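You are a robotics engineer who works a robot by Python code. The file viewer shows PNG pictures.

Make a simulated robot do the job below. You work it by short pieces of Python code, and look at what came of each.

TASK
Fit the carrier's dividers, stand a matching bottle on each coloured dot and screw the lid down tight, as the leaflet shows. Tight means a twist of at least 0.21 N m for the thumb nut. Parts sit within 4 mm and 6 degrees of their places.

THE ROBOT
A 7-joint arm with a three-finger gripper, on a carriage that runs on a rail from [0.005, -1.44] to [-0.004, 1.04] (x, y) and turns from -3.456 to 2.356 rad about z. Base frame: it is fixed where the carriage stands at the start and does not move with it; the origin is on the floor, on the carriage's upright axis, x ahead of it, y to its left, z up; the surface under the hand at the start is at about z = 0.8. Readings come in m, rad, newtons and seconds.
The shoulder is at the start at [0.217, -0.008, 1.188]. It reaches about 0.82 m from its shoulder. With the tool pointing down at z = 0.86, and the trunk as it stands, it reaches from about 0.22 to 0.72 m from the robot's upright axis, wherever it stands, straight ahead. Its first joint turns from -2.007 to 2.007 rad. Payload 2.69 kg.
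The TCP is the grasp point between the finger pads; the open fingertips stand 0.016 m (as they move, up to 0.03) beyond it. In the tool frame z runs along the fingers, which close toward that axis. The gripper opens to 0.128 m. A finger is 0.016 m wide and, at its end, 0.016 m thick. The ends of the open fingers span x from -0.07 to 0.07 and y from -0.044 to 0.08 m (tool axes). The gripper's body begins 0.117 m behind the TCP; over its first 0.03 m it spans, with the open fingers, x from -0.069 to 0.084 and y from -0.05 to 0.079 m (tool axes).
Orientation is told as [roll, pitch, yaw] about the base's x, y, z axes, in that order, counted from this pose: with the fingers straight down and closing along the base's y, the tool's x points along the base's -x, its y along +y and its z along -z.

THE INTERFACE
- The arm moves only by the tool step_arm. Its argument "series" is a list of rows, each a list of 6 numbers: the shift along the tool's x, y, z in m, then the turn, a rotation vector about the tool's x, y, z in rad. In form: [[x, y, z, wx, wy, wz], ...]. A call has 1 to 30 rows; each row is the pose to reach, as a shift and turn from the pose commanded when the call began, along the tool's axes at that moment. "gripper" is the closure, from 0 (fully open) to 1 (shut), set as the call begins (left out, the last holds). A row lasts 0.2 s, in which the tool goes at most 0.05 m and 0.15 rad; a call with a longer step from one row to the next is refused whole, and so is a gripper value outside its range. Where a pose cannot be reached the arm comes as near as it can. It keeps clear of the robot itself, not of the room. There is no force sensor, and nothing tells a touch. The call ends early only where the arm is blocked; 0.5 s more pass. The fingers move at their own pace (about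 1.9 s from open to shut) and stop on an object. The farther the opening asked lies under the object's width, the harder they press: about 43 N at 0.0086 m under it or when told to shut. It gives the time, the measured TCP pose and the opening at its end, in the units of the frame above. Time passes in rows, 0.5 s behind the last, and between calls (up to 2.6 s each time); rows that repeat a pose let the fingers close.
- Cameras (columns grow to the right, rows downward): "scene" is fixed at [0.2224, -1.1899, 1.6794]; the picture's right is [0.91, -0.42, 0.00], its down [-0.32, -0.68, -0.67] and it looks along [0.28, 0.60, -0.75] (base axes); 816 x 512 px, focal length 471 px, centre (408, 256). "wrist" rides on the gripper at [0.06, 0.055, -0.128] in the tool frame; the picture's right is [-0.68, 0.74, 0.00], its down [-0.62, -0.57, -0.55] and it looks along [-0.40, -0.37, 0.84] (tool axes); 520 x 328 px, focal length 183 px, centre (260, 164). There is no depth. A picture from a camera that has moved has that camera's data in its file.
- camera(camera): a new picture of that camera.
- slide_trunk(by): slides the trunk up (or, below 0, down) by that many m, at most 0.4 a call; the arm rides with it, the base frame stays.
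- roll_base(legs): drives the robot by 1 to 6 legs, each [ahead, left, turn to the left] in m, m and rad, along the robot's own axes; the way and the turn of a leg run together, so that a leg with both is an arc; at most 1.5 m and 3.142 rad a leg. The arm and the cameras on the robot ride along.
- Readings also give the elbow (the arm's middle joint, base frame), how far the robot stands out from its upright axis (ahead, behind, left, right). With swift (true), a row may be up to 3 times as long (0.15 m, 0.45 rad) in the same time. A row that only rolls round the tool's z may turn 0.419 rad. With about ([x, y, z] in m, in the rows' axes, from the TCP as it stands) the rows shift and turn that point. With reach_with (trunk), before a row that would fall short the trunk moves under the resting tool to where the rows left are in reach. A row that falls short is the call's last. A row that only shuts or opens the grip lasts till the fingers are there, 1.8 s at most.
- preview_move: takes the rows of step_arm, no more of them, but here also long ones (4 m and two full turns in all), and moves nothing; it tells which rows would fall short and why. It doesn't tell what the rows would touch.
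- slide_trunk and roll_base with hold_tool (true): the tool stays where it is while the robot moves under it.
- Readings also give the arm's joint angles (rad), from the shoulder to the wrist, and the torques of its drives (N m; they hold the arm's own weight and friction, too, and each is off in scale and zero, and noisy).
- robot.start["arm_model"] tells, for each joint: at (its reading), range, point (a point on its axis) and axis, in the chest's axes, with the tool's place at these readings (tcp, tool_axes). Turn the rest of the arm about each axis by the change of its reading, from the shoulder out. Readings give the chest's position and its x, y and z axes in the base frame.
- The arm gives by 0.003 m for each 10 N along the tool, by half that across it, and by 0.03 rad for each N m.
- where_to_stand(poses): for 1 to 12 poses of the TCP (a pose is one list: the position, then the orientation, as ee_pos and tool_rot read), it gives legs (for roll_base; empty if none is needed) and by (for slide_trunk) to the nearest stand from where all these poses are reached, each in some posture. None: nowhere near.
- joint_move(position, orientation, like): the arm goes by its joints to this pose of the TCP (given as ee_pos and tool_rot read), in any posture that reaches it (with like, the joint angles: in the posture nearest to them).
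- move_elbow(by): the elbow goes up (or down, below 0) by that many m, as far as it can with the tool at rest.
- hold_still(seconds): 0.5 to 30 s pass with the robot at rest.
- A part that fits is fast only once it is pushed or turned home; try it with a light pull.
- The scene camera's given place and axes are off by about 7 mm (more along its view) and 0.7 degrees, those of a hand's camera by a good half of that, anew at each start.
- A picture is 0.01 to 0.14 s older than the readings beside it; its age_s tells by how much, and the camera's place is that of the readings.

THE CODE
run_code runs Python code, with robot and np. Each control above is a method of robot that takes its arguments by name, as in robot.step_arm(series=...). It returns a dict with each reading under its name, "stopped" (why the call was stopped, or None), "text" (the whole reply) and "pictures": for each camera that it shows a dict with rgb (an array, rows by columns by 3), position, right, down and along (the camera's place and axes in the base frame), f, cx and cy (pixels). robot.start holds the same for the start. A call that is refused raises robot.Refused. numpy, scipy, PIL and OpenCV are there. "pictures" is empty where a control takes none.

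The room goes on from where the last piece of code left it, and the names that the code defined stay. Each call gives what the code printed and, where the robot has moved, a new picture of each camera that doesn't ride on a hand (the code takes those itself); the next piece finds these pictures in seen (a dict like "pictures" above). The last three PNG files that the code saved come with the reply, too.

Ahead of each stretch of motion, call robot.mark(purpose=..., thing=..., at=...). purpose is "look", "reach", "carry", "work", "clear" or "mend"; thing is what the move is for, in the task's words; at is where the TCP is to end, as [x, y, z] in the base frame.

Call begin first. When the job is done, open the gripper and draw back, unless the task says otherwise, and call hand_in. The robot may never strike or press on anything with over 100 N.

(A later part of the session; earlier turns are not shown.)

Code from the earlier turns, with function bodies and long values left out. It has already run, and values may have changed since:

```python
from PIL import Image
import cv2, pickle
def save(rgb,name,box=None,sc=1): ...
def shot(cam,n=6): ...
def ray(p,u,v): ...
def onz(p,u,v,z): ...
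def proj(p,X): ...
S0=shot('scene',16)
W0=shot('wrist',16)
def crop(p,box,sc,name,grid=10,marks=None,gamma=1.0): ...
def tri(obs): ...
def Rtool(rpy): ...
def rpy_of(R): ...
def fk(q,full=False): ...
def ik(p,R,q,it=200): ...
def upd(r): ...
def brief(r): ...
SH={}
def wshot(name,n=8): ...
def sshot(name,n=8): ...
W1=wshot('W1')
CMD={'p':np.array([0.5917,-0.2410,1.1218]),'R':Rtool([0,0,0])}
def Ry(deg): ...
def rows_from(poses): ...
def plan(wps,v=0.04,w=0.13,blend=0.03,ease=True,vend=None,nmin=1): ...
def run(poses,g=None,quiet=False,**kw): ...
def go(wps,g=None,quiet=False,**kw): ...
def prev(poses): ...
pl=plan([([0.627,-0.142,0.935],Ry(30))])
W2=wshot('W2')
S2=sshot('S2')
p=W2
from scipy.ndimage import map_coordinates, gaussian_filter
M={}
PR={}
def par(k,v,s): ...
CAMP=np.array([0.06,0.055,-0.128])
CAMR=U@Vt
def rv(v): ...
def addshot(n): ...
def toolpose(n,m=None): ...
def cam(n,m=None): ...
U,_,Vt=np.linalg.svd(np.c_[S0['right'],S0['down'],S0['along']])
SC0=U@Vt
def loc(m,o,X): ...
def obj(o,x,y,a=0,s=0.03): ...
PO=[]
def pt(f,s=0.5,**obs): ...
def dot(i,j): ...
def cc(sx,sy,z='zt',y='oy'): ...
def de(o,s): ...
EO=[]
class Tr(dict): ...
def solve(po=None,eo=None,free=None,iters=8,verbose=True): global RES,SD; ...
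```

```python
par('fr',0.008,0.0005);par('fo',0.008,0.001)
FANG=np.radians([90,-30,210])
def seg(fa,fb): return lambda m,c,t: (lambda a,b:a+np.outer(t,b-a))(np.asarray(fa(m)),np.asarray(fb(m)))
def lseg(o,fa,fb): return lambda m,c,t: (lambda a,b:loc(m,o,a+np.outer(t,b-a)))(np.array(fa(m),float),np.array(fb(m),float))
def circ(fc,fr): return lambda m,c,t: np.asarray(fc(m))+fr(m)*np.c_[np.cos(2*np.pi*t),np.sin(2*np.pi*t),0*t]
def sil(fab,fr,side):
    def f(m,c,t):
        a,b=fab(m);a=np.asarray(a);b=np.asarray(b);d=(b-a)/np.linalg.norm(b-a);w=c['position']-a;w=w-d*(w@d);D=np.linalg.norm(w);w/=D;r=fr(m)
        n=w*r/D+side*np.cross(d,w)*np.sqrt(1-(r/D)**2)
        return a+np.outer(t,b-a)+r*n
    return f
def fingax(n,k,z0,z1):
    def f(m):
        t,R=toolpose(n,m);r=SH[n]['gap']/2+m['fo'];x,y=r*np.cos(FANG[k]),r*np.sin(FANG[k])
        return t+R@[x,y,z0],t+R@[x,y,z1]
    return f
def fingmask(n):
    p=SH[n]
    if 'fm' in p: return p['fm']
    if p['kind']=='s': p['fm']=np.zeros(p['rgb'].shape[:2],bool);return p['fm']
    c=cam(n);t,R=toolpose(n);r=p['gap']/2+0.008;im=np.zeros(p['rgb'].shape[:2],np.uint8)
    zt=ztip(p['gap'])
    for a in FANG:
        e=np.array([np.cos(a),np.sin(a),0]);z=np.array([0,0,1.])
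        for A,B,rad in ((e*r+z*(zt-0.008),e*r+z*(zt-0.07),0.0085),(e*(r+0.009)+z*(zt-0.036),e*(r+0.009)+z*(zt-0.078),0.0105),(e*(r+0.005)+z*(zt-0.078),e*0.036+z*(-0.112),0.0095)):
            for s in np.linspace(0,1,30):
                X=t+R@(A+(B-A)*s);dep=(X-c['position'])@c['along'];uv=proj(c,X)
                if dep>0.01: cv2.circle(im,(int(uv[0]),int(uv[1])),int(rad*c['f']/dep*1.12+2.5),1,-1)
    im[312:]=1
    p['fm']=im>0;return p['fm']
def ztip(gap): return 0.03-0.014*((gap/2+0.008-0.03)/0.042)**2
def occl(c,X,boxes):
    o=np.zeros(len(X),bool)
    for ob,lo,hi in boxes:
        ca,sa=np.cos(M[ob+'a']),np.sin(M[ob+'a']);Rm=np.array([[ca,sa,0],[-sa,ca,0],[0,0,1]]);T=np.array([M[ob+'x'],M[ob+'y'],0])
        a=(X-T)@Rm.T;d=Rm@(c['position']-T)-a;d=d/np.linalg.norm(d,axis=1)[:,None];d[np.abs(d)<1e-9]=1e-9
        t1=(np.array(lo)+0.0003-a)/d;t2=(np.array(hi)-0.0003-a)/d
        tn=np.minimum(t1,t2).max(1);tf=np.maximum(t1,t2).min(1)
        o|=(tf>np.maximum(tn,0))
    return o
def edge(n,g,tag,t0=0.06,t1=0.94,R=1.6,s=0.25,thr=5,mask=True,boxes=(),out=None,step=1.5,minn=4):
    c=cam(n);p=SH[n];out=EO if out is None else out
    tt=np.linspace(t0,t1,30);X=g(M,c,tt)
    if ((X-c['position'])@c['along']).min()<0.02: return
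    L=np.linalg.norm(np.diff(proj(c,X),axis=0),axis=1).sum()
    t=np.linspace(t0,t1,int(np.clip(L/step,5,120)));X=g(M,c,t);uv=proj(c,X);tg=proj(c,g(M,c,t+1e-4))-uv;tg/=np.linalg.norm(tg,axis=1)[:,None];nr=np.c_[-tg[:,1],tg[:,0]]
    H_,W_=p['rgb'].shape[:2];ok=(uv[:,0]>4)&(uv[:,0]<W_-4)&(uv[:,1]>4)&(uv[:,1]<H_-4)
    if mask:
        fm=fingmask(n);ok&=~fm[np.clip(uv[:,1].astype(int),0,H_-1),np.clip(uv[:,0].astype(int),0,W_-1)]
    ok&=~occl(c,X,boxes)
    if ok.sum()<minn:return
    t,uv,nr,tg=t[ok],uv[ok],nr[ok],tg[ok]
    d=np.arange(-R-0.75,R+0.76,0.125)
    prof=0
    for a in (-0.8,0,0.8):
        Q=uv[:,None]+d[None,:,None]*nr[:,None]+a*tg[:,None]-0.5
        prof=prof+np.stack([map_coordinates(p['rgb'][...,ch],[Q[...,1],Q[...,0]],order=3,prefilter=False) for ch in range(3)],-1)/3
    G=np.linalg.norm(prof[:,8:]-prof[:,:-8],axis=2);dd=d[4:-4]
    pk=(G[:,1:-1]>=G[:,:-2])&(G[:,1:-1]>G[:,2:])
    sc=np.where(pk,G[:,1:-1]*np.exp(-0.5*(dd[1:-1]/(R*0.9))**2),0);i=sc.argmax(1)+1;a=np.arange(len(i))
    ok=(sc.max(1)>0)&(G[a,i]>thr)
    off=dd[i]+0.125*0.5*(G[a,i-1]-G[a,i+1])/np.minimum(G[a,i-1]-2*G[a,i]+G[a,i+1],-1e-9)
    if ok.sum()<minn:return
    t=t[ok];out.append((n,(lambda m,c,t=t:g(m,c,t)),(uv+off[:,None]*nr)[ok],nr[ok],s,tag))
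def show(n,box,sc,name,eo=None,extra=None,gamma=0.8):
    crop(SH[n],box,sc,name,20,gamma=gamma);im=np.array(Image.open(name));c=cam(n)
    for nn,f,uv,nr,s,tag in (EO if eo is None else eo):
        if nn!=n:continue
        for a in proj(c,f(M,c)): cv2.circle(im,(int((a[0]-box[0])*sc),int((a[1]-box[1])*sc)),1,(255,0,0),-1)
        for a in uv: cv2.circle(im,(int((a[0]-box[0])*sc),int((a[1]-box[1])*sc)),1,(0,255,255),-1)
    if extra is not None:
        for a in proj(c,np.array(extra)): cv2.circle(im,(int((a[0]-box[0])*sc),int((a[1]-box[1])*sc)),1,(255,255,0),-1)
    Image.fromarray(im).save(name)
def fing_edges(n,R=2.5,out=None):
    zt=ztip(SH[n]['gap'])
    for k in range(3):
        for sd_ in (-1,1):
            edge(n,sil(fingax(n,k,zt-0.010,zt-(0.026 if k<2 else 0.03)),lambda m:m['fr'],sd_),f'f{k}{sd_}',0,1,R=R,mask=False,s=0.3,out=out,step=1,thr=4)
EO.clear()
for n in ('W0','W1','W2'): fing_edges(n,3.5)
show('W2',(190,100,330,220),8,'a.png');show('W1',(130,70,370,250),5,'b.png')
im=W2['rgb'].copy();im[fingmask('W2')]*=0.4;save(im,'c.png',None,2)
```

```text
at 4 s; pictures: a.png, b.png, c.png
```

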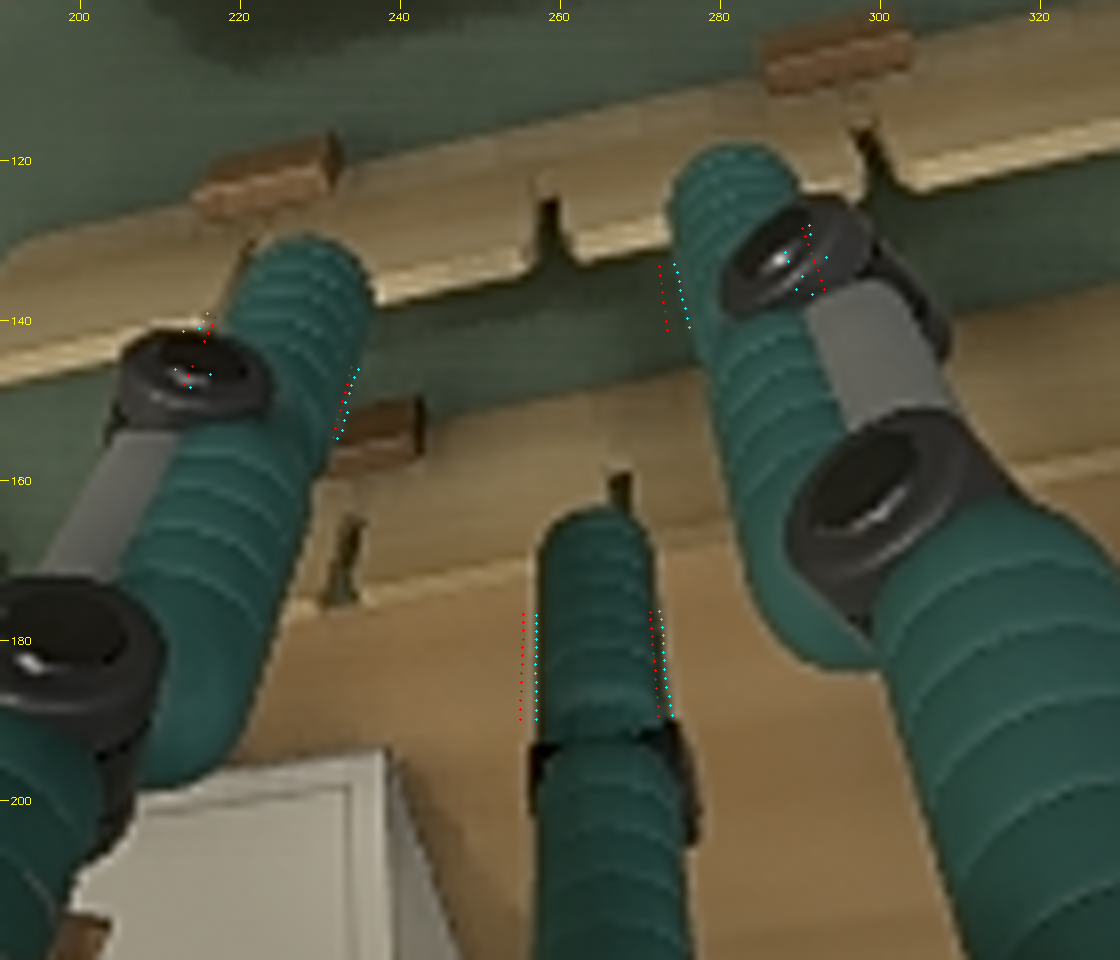

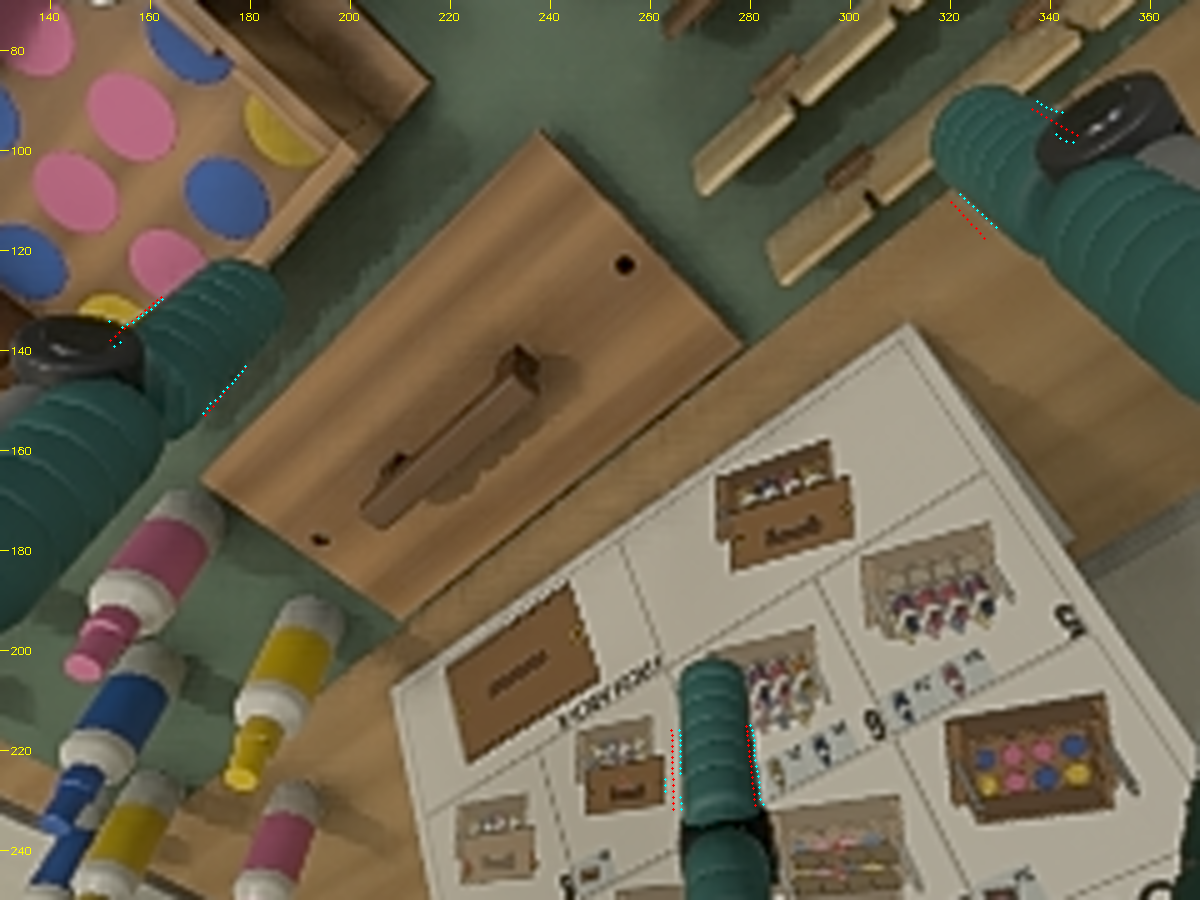

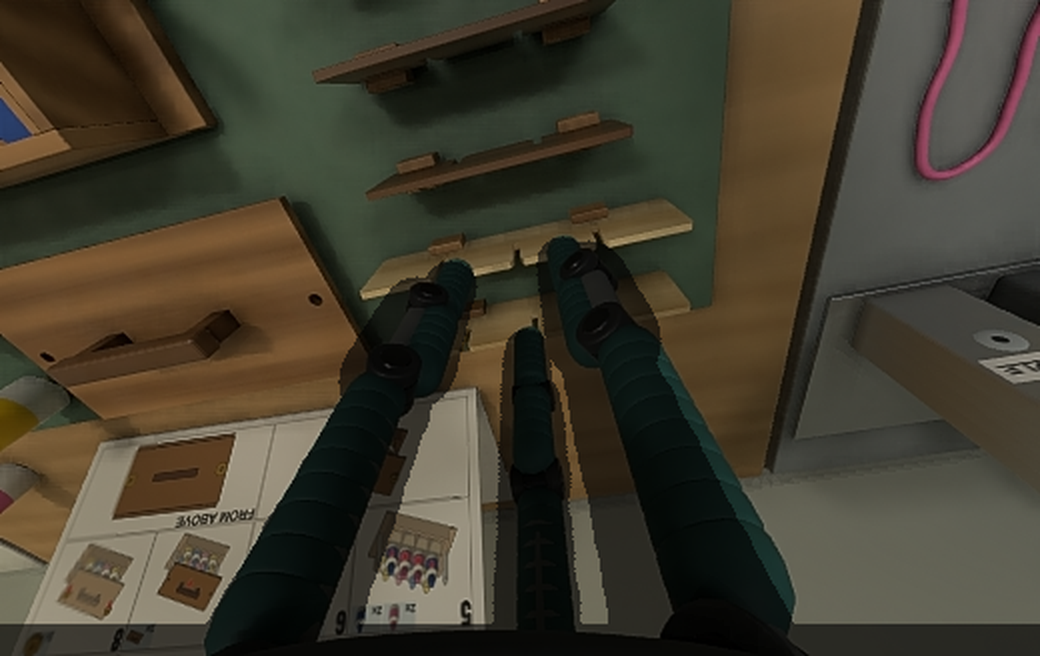

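```python
for k,v in dict(ix=.073,iy=.0995,wt=.004,zlb=.81).items(): par(k,v,0.01)
def fing_edges(n,R=2.5,out=None):
    zt=ztip(SH[n]['gap']);c=cam(n);t,Rr=toolpose(n)
    for k in range(3):
        for sd_ in (-1,1):
            g=sil(fingax(n,k,zt-0.007,zt-0.028),lambda m:m['fr'],sd_)
            if k<2:
                X=g(M,c,np.array([.5]))[0];X2=sil(fingax(n,k,zt-0.007,zt-0.028),lambda m:m['fr'],-sd_)(M,c,np.array([.5]))[0]
                if np.linalg.norm((Rr.T@(X-t))[:2])>np.linalg.norm((Rr.T@(X2-t))[:2]): continue
                edge(n,sil(fingax(n,k,zt-0.042,zt-0.062),lambda m:m['fr'],sd_),f'f{k}{sd_}b',0,1,R=R,mask=False,s=0.4,out=out,step=1,thr=4)
            edge(n,g,f'f{k}{sd_}',0,1,R=R,mask=False,s=0.4,out=out,step=1,thr=4)
def boxes_car():
    m=M;return [('C',[-m['ox'],-m['oy'],m['zm']],[-m['ix'],m['oy'],m['zt']]),('C',[m['ix'],-m['oy'],m['zm']],[m['ox'],m['oy'],m['zt']]),
      ('C',[-m['ox'],m['iy'],m['zm']],[m['ox'],m['oy'],m['zt']]),('C',[-m['ox'],-m['oy'],m['zm']],[m['ox'],-m['iy'],m['zt']]),
      ('C',[-.008,m['py']-.008,.8],[.008,m['py']+.008,m['zst']]),('C',[-.008,-m['py']-.008,.8],[.008,-m['py']+.008,m['zst']])]
def car_edges(n,R=1.5,out=None,dots=True,extra=()):
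    B=boxes_car()+list(extra)
    for s in (-1,1):
        edge(n,lseg('C',lambda m,s=s:[s*m['ox'],-m['oy'],m['zt']],lambda m,s=s:[s*m['ox'],m['oy'],m['zt']]),f'ox{s}',R=R,boxes=B,out=out)
        edge(n,lseg('C',lambda m,s=s:[s*m['ix'],-m['iy'],m['zt']],lambda m,s=s:[s*m['ix'],m['iy'],m['zt']]),f'ix{s}',R=R,boxes=B,out=out)
        edge(n,lseg('C',lambda m,s=s:[-m['ox'],s*m['by'],m['zf']],lambda m,s=s:[m['ox'],s*m['by'],m['zf']]),f'by{s}',R=R,boxes=B,out=out)
    if dots:
      for i in (-1,0,1):
        for j in (-1.5,-.5,.5,1.5):
            edge(n,circ(dot(i,j),lambda m:m['rd']),f'dot{i}{j}',0,0.98,R=R,boxes=B,out=out,thr=8,minn=10)
def lid_edges(n,R=1.5,out=None):
    for s in (-1,1):
        edge(n,lseg('D',lambda m,s=s:[s*m['lhx'],-m['lhy'],m['lz']],lambda m,s=s:[s*m['lhx'],m['lhy'],m['lz']]),f'lx{s}',R=R,out=out,boxes=boxes_car(),s=0.35)
        edge(n,lseg('D',lambda m,s=s:[-m['lhx'],s*m['lhy'],m['lz']],lambda m,s=s:[m['lhx'],s*m['lhy'],m['lz']]),f'ly{s}',R=R,out=out,s=0.35)
def div_edges(n,o,R=1.3,out=None):
    h,z=('hl','zd') if o[0]=='L' else ('hs','zds')
    for s in (-1,1):
        edge(n,lseg(o,lambda m,s=s:[s*m['th']/2,-m[h],m[z]],lambda m,s=s:[s*m['th']/2,m[h],m[z]]),f'{o}t{s}',R=R,out=out,s=0.3)
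def mat_edges(n,R=1.5,out=None):
    B=[('D',[-M['lhx']-.003,-M['lhy']-.003,.79],[M['lhx']+.003,M['lhy']+.003,M['lz']+.002])]+[(o,[-.005,-.105,.8],[.005,.105,.863]) for o in ('L1','L2')]
    edge(n,lseg('Mat',lambda m:[0,0,m['zm']],lambda m:[-m['mw'],0,m['zm']]),'mat1',0.02,0.98,R=R,out=out,boxes=B,s=0.35)
    edge(n,lseg('Mat',lambda m:[0,0,m['zm']],lambda m:[0,-.27,m['zm']]),'mat2',0.02,0.98,R=R,out=out,boxes=B,s=0.35)
    edge(n,lseg('Mat',lambda m:[-m['mw'],0,m['zm']],lambda m:[-m['mw'],-.27,m['zm']]),'mat3',0.02,0.98,R=R,out=out,boxes=B,s=0.35)
for R_ in (2.5,1.5,1.2):
    EO.clear()
    for n in ('W0','W1','W2'): fing_edges(n,R_+0.5)
    for n in ('W0','W1','W2','S0'):
        car_edges(n,R_);lid_edges(n,R_);mat_edges(n,R_)
    for o in ('L1','S3','S2'): div_edges('W2',o,min(R_,1.5))
    solve(verbose=R_<1.3)
show('W2',(0,0,380,220),4,'a.png');show('W1',(60,10,300,200),6,'b.png');show('S0',(270,130,480,320),6,'c.png')
```

```text
Ca=0.0027(2.0)  Cx=0.4409(0.8)  Cy=-0.4420(1.2)  Da=0.0015(2.3)  Dx=0.6404(0.8)  Dy=-0.4212(1.1)  L1a=0.0016(2.9)  L1x=0.6307(0.6)  L1y=-0.1418(0.6)  L2a=0.0065(5.0)  L2x=0.6851(0.8)  L2y=-0.1416(0.6)  Mata=0.0051(2.1)  Matx=0.7243(0.9)  Maty=-0.0003(0.7)  N1a=0.0000(100.0)  N1x=0.4192(1.0)  N1y=-0.0254(1.1)  N2a=0.0000(100.0)  N2x=0.4818(1.0)  N2y=-0.0261(1.1)  S1a=0.0101(6.7)  S1x=0.4651(0.7)  S1y=-0.1410(0.8)  S2a=0.0040(3.2)  S2x=0.5200(0.5)  S2y=-0.1421(0.7)  S3a=0.0009(3.2)  S3x=0.5755(0.5)  S3y=-0.1416(0.6)  by=0.1352(0.4)  fo=0.0090(0.2)  fr=0.0078(0.1)  hl=0.1009(0.4)  hs=0.0708(0.4)  ix=0.0731(0.3)  iy=0.0995(10.0)  lhx=0.0715(0.3)  lhy=0.1377(0.5)  lz=0.8238(3.0)  ml=0.8781(2.7)  mw=0.3808(1.2)  nz=0.8191(3.2)  ox=0.0815(0.3)  oy=0.1097(0.5)  pd=0.0499(0.2)  py=0.1223(0.5)  rd=0.0191(0.1)  sf=0.0000(0.5)  sm0=0.0052(2.7)  sm1=0.0027(3.5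)  sm2=-0.0091(3.6)  sr0=-0.0028(1.8)  sr1=-0.0118(2.0)  sr2=0.0053(2.0)  th=0.0040(0.1)  wf=-0.0001(0.5)  wm0=-0.0008(0.3)  wm1=0.0020(0.3)  wm2=-0.0010(2.7)  wr0=-0.0067(1.2)  wr1=0.0066(1.3)  wr2=0.0017(1.7)  zd=0.8589(3.0)  zds=0.8587(3.0)  zf=0.8163(2.9)  zm=0.8017(3.0)  zs=0.9459(2.9)  zst=0.9655(2.9)  zt=0.8737(2.9)
at 4 s; pictures: a.png, b.png, c.png
```

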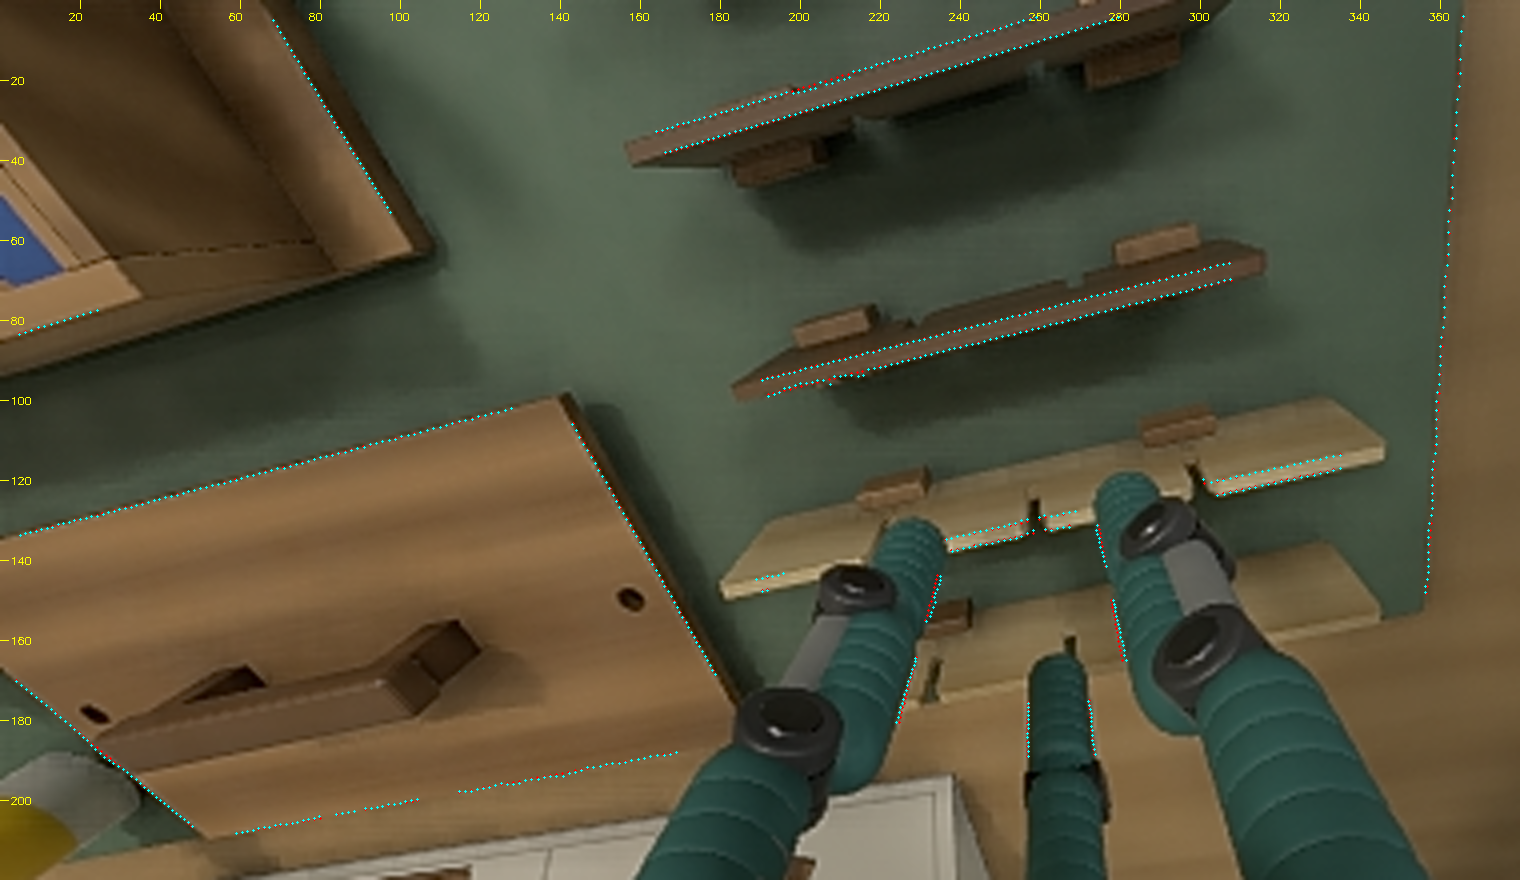

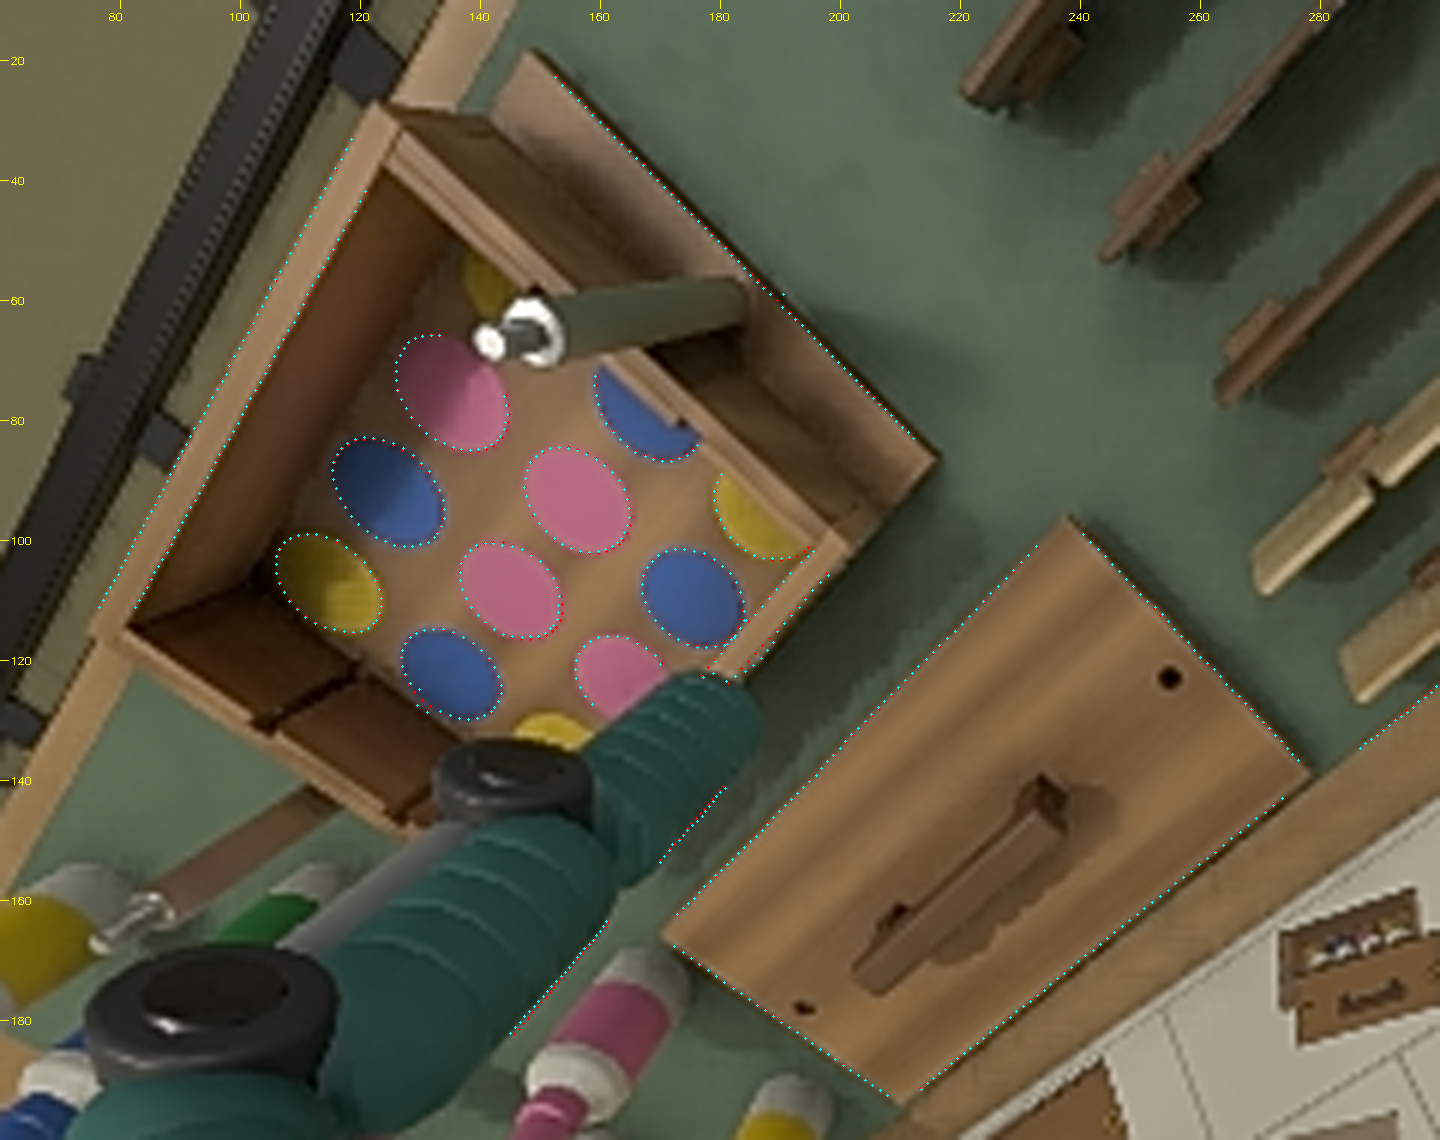

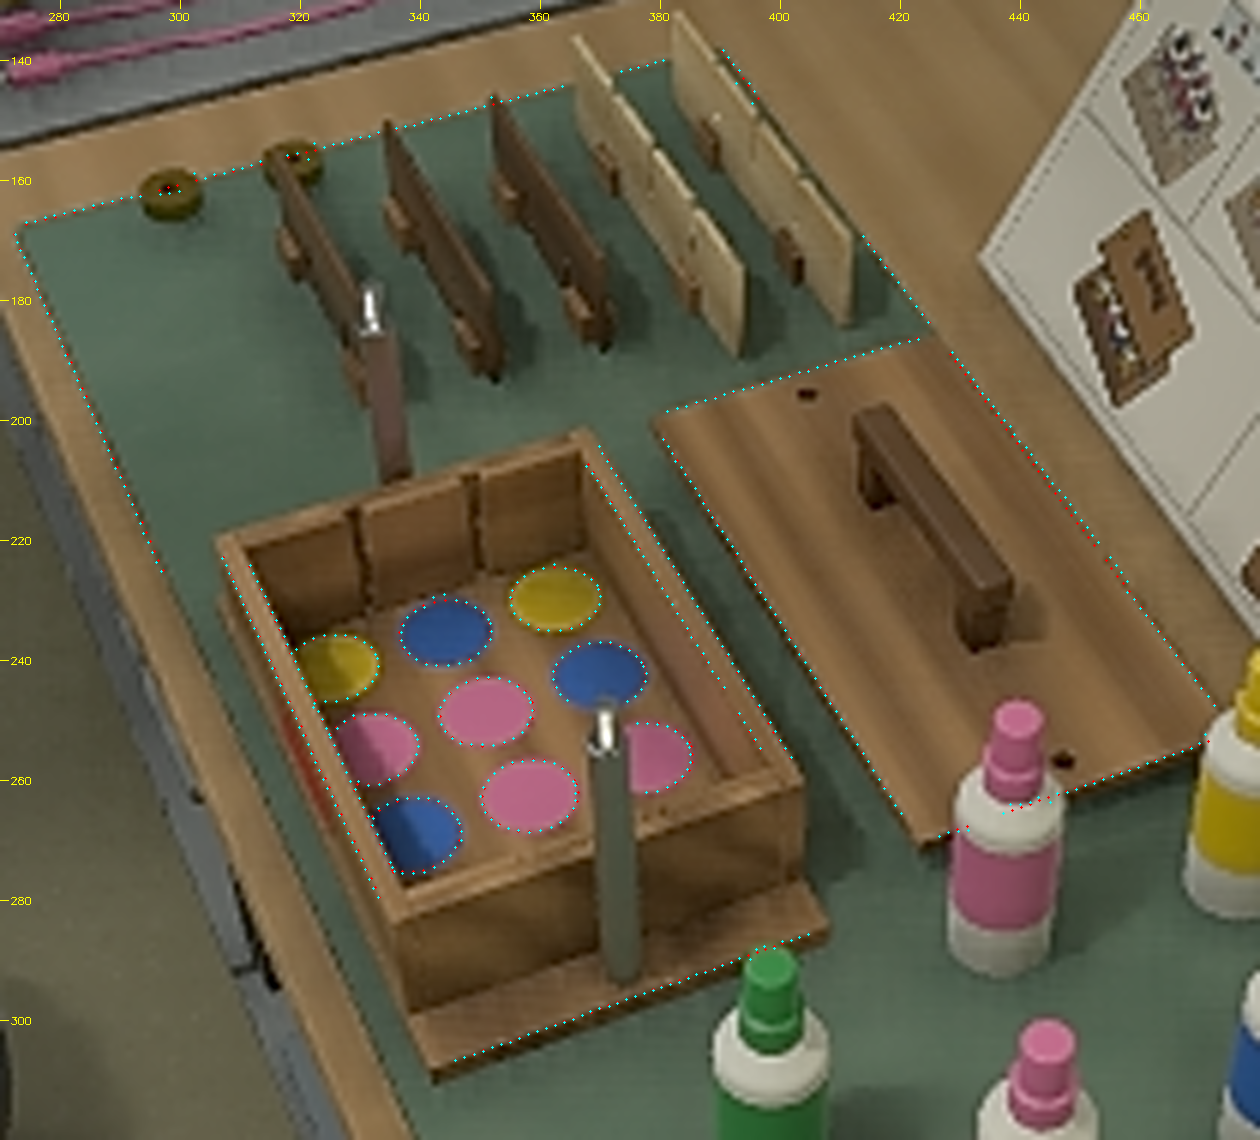

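```python
par('rho',0.006,0.003)
def tipsil(n,k,key):
    def f(m,c,t):
        T,R=toolpose(n,m);r=SH[n]['gap']/2+m['fo'];rho=m['rho']
        c0=T+R@[r*np.cos(FANG[k]),r*np.sin(FANG[k]),m[key]-rho];z=R[:,2]
        w=c0-c['position'];D=np.linalg.norm(w);w/=D;a=z-w*(z@w);a/=np.linalg.norm(a);b=np.cross(w,a)
        th=(t-.5)*np.pi;e=m['fr']/D
        nn=(np.outer(np.cos(th),a)+np.outer(np.sin(th),b))*np.sqrt(1-e*e)-e*w
        nxy=nn-np.outer(nn@z,z);nxy/=np.linalg.norm(nxy,axis=1)[:,None]
        return c0+(m['fr']-rho)*nxy+rho*nn
    return f
par('tipO',0.016,0.0005);par('tip43',0.03,0.005)
for R_ in (4,2,1.5):
    EO[:]=[e for e in EO if not e[5].startswith('tip')]
    for n,key in (('W0','tipO'),('W1','tipO'),('W2','tip43')):
        for k in range(3): edge(n,tipsil(n,k,key),f'tip{k}',0.05,0.95,R=R_,mask=False,step=1,s=0.3)
    solve(verbose=R_<1.6)
show('W2',(190,100,330,220),8,'a.png');show('W1',(130,70,370,250),5,'b.png')
for n in ('W0','W1','W2'): print(n,np.array([M[f'{n}.{a}{i}']*1000 for a in 'pr' for i in range(3)]).round(1))
```

```text
Ca=0.0032(1.5)  Cx=0.4411(0.7)  Cy=-0.4422(1.1)  Da=0.0019(1.9)  Dx=0.6405(0.7)  Dy=-0.4213(1.1)  L1a=0.0021(2.6)  L1x=0.6307(0.6)  L1y=-0.1420(0.6)  L2a=0.0070(4.8)  L2x=0.6851(0.8)  L2y=-0.1417(0.6)  Mata=0.0055(1.7)  Matx=0.7242(0.9)  Maty=-0.0004(0.7)  N1a=0.0000(100.0)  N1x=0.4192(1.0)  N1y=-0.0257(1.0)  N2a=0.0000(100.0)  N2x=0.4818(0.9)  N2y=-0.0263(1.0)  S1a=0.0105(6.6)  S1x=0.4652(0.7)  S1y=-0.1412(0.7)  S2a=0.0044(3.0)  S2x=0.5200(0.5)  S2y=-0.1423(0.7)  S3a=0.0013(2.8)  S3x=0.5755(0.5)  S3y=-0.1417(0.5)  by=0.1351(0.4)  fo=0.0083(0.2)  fr=0.0076(0.1)  hl=0.1009(0.4)  hs=0.0707(0.4)  ix=0.0731(0.3)  iy=0.0995(10.0)  lhx=0.0715(0.3)  lhy=0.1377(0.5)  lz=0.8287(1.7)  ml=0.8779(2.7)  mw=0.3807(1.2)  nz=0.8240(2.1)  ox=0.0815(0.3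)  oy=0.1096(0.5)  pd=0.0499(0.2)  py=0.1222(0.5)  rd=0.0191(0.1)  rho=0.0025(1.6)  sf=0.0000(0.5)  sm0=0.0058(2.3)  sm1=0.0025(3.5)  sm2=-0.0049(3.0)  sr0=-0.0025(1.8)  sr1=-0.0120(2.0)  sr2=0.0058(1.5)  th=0.0040(0.1)  tip43=0.0304(0.7)  tipO=0.0161(0.5)  wf=-0.0001(0.5)  wm0=-0.0009(0.3)  wm1=0.0017(0.2)  wm2=-0.0058(1.3)  wr0=-0.0069(1.1)  wr1=0.0070(1.2)  wr2=0.0013(1.0)  zd=0.8638(1.7)  zds=0.8636(1.8)  zf=0.8212(1.7)  zm=0.8067(1.8)  zs=0.9507(1.6)  zst=0.9703(1.6)  zt=0.8785(1.6)
W0 [ 0.7  0.2 -0.2 -0.4 -0.4  0.3]
W1 [ 0.6 -0.9  0.  -0.4 -0.2 -0.6]
W2 [-0.5  0.6 -0.3  0.5  0.3  0.2]
at 4 s; pictures: a.png, b.png
```

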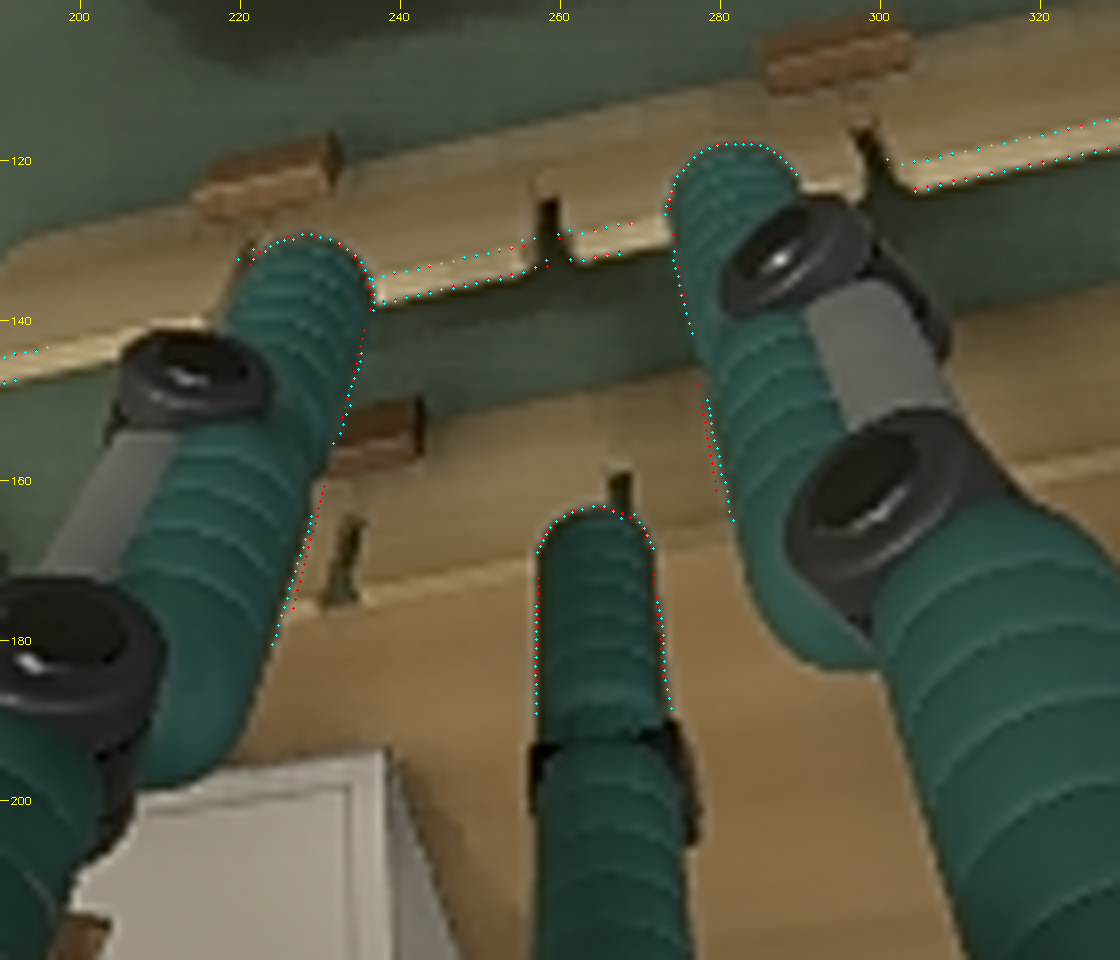

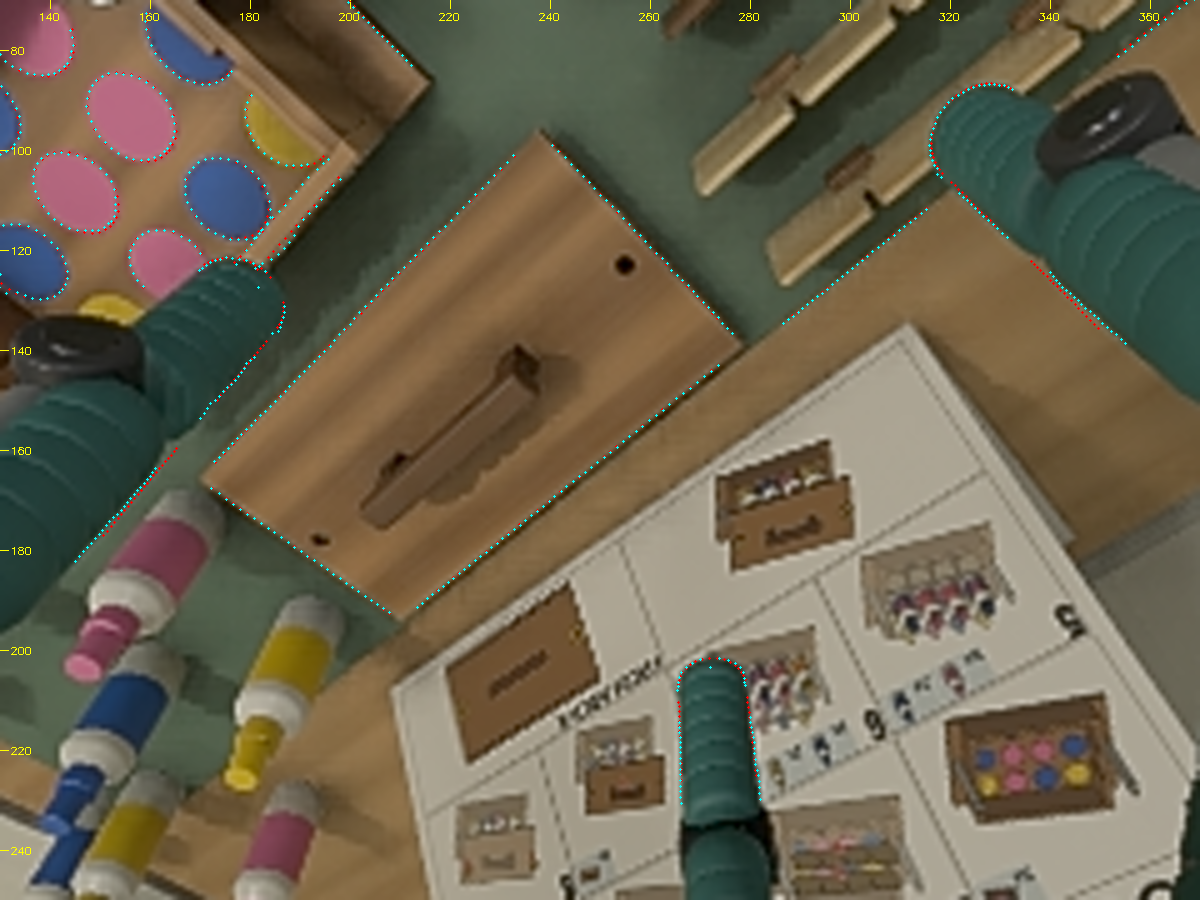

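```python
def fing_scene(ns,nw,key,R=1.5,ks=(0,1,2)):
    zt=M[key]
    for k in ks:
        edge(ns,tipsil(nw,k,key),f'tipS{k}',0.0,1,R=R,mask=False,step=0.7,s=0.3,thr=4)
        for sd_ in (-1,1): edge(ns,sil(fingax(nw,k,zt-0.004,zt-0.024),lambda m:m['fr'],sd_),f'tipSs{k}',0,1,R=R,mask=False,s=0.3,step=1,thr=4)
EO[:]=[e for e in EO if not e[5].endswith('b')]
for R_ in (2,1.3,1.0):
    EO[:]=[e for e in EO if not e[5].startswith('tip')]
    for n,key in (('W0','tipO'),('W1','tipO'),('W2','tip43')):
        for k in range(3): edge(n,tipsil(n,k,key),f'tip{k}',0.05,0.95,R=R_,mask=False,step=1,s=0.3)
    fing_scene('S0','W0','tipO',R_);fing_scene('S1','W1','tipO',R_);fing_scene('S2','W2','tip43',R_)
    solve(verbose=R_<1.1)
show('S1',(340,60,420,120),14,'a.png');show('S2',(345,110,405,160),16,'b.png');show('S0',(310,20,390,80),14,'c.png')
```

```text
Ca=0.0030(1.4)  Cx=0.4415(0.6)  Cy=-0.4424(0.8)  Da=0.0018(1.8)  Dx=0.6410(0.6)  Dy=-0.4217(0.8)  L1a=0.0022(2.5)  L1x=0.6311(0.5)  L1y=-0.1423(0.5)  L2a=0.0071(4.8)  L2x=0.6855(0.7)  L2y=-0.1419(0.6)  Mata=0.0052(1.5)  Matx=0.7247(0.7)  Maty=-0.0008(0.6)  N1a=0.0000(100.0)  N1x=0.4199(0.9)  N1y=-0.0259(1.0)  N2a=0.0000(100.0)  N2x=0.4823(0.9)  N2y=-0.0266(1.0)  S1a=0.0103(6.5)  S1x=0.4657(0.7)  S1y=-0.1414(0.7)  S2a=0.0043(2.9)  S2x=0.5205(0.5)  S2y=-0.1425(0.6)  S3a=0.0014(2.8)  S3x=0.5759(0.4)  S3y=-0.1420(0.5)  by=0.1352(0.3)  fo=0.0081(0.1)  fr=0.0077(0.1)  hl=0.1009(0.4)  hs=0.0707(0.3)  ix=0.0731(0.2)  iy=0.0996(10.0)  lhx=0.0715(0.2)  lhy=0.1378(0.4)  lz=0.8290(1.1)  ml=0.8778(2.1)  mw=0.3803(1.0)  nz=0.8247(1.6)  ox=0.0814(0.2)  oy=0.1097(0.5)  pd=0.0499(0.1)  py=0.1224(0.4)  rd=0.0191(0.1)  rho=0.0030(1.2)  sf=0.0000(0.5)  sm0=0.0071(1.7)  sm1=0.0016(2.4)  sm2=-0.0053(2.4)  sr0=-0.0015(1.5)  sr1=-0.0109(1.3)  sr2=0.0057(1.1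)  th=0.0040(0.1)  tip43=0.0301(0.6)  tipO=0.0161(0.5)  wf=-0.0000(0.5)  wm0=-0.0006(0.2)  wm1=0.0018(0.2)  wm2=-0.0058(1.0)  wr0=-0.0056(1.1)  wr1=0.0049(1.2)  wr2=0.0012(0.9)  zd=0.8642(1.2)  zds=0.8640(1.2)  zf=0.8214(1.1)  zm=0.8071(1.3)  zs=0.9510(1.2)  zst=0.9707(1.1)  zt=0.8789(1.1)
at 4 s; pictures: a.png, b.png, c.png
```

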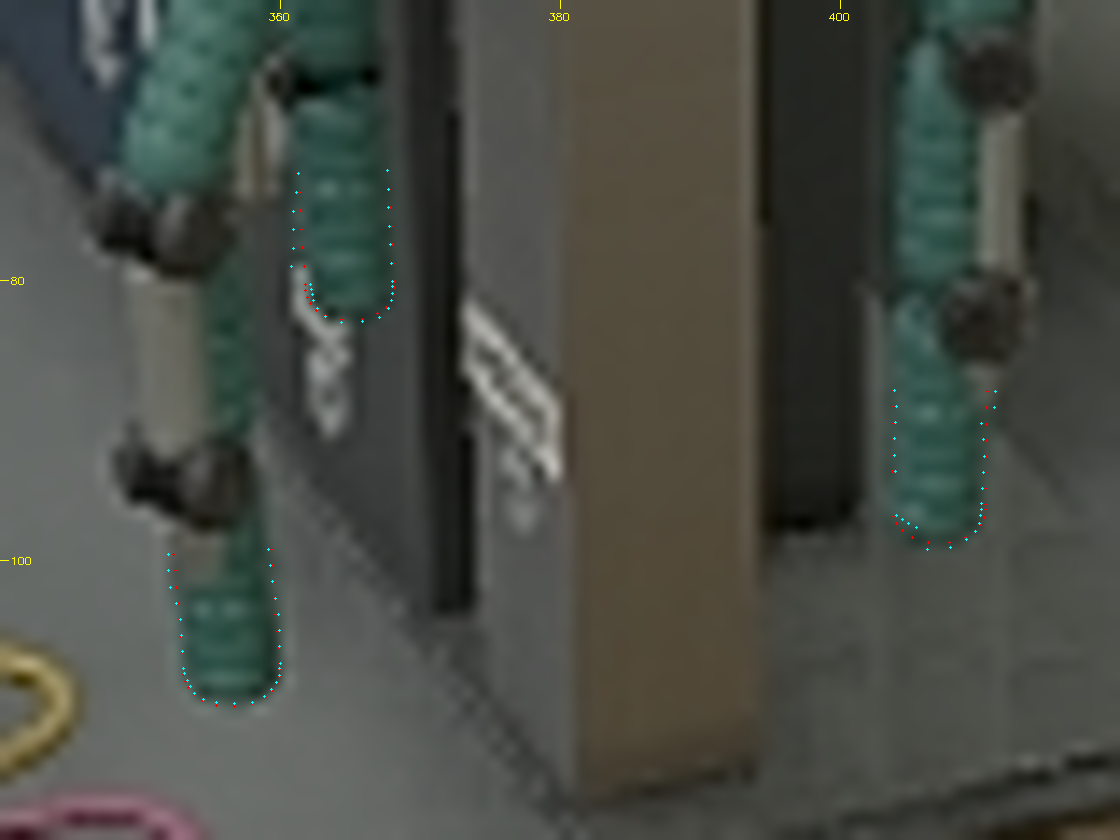

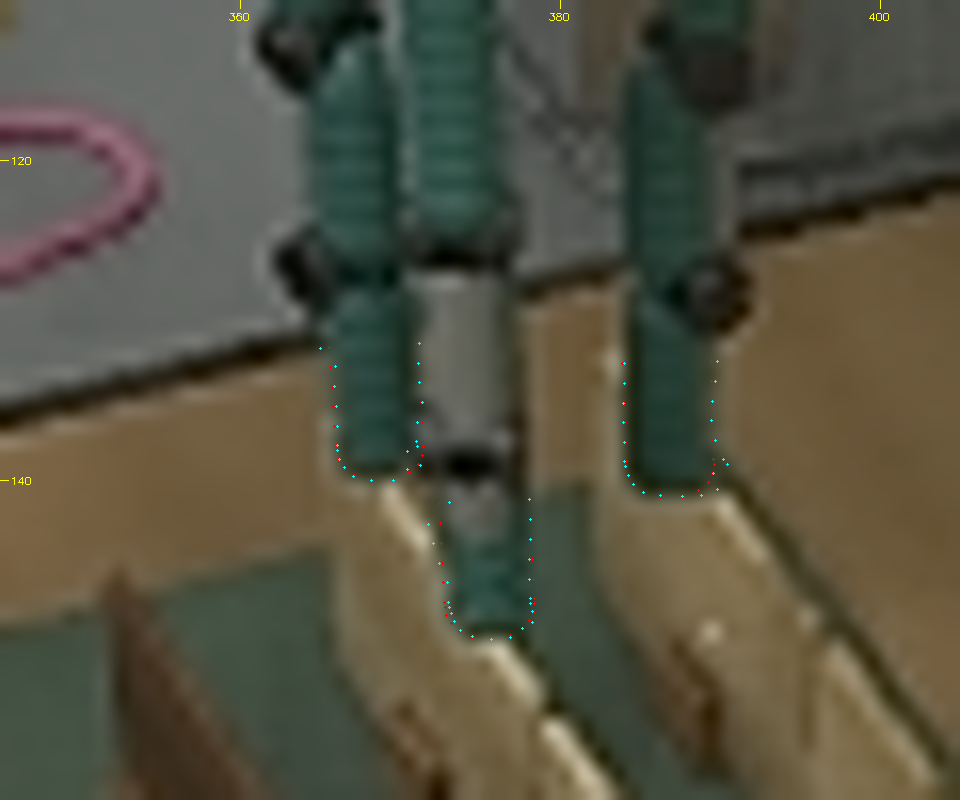

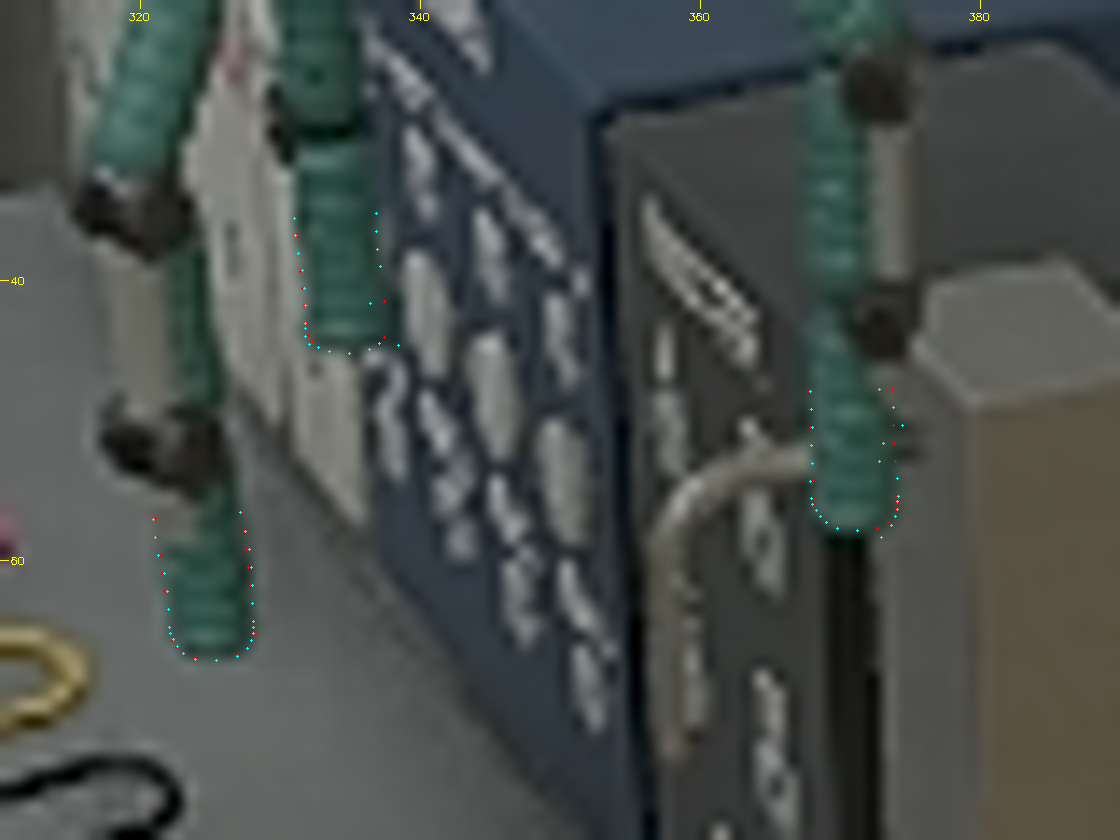

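```python
robot.mark(purpose='reach',thing='long divider',at=[0.6278,-0.1423,0.870])
Rg=Rtool([0,0,np.radians(30)+0.004])
r=go([([0.6278,-0.1425,0.870],Rg)],v=0.03)
r=run([(CMD['p'],CMD['R'])],g=1.0)
W3=wshot('W3');addshot('W3')
crop(W3,(100,40,420,240),5,'c.png',20,gamma=0.8)
```

```text
t 5.2 pos [ 0.6284 -0.1418  0.8706] rot [-0.003  0.002  0.527] gap 0.0432 stop None
  q [-0.045 -0.131  1.021  1.559 -0.175  0.653 -0.513] tau [  1.14   0.15 -17.35  -5.01   0.35   0.     0.02] base [0.0034, -0.2185, 0.001] chest [0.0003, -0.2216, 1.2074]
  err mm [0.6 0.7 0.6] mrad [-3.6  0.2 -0.6]
t 6.5 pos [ 0.6287 -0.1418  0.8704] rot [-0.003  0.002  0.529] gap 0.0058 stop None
  q [-0.045 -0.131  1.023  1.555 -0.175  0.658 -0.518] tau [  1.78   0.84 -19.08  -5.74   0.22  -0.63   0.02] base [0.0034, -0.2185, 0.001] chest [0.0002, -0.2215, 1.2074]
  err mm [0.9 0.7 0.4] mrad [-3.6  0.2  1.4]
at 6 s; pictures: scene, c.png
```

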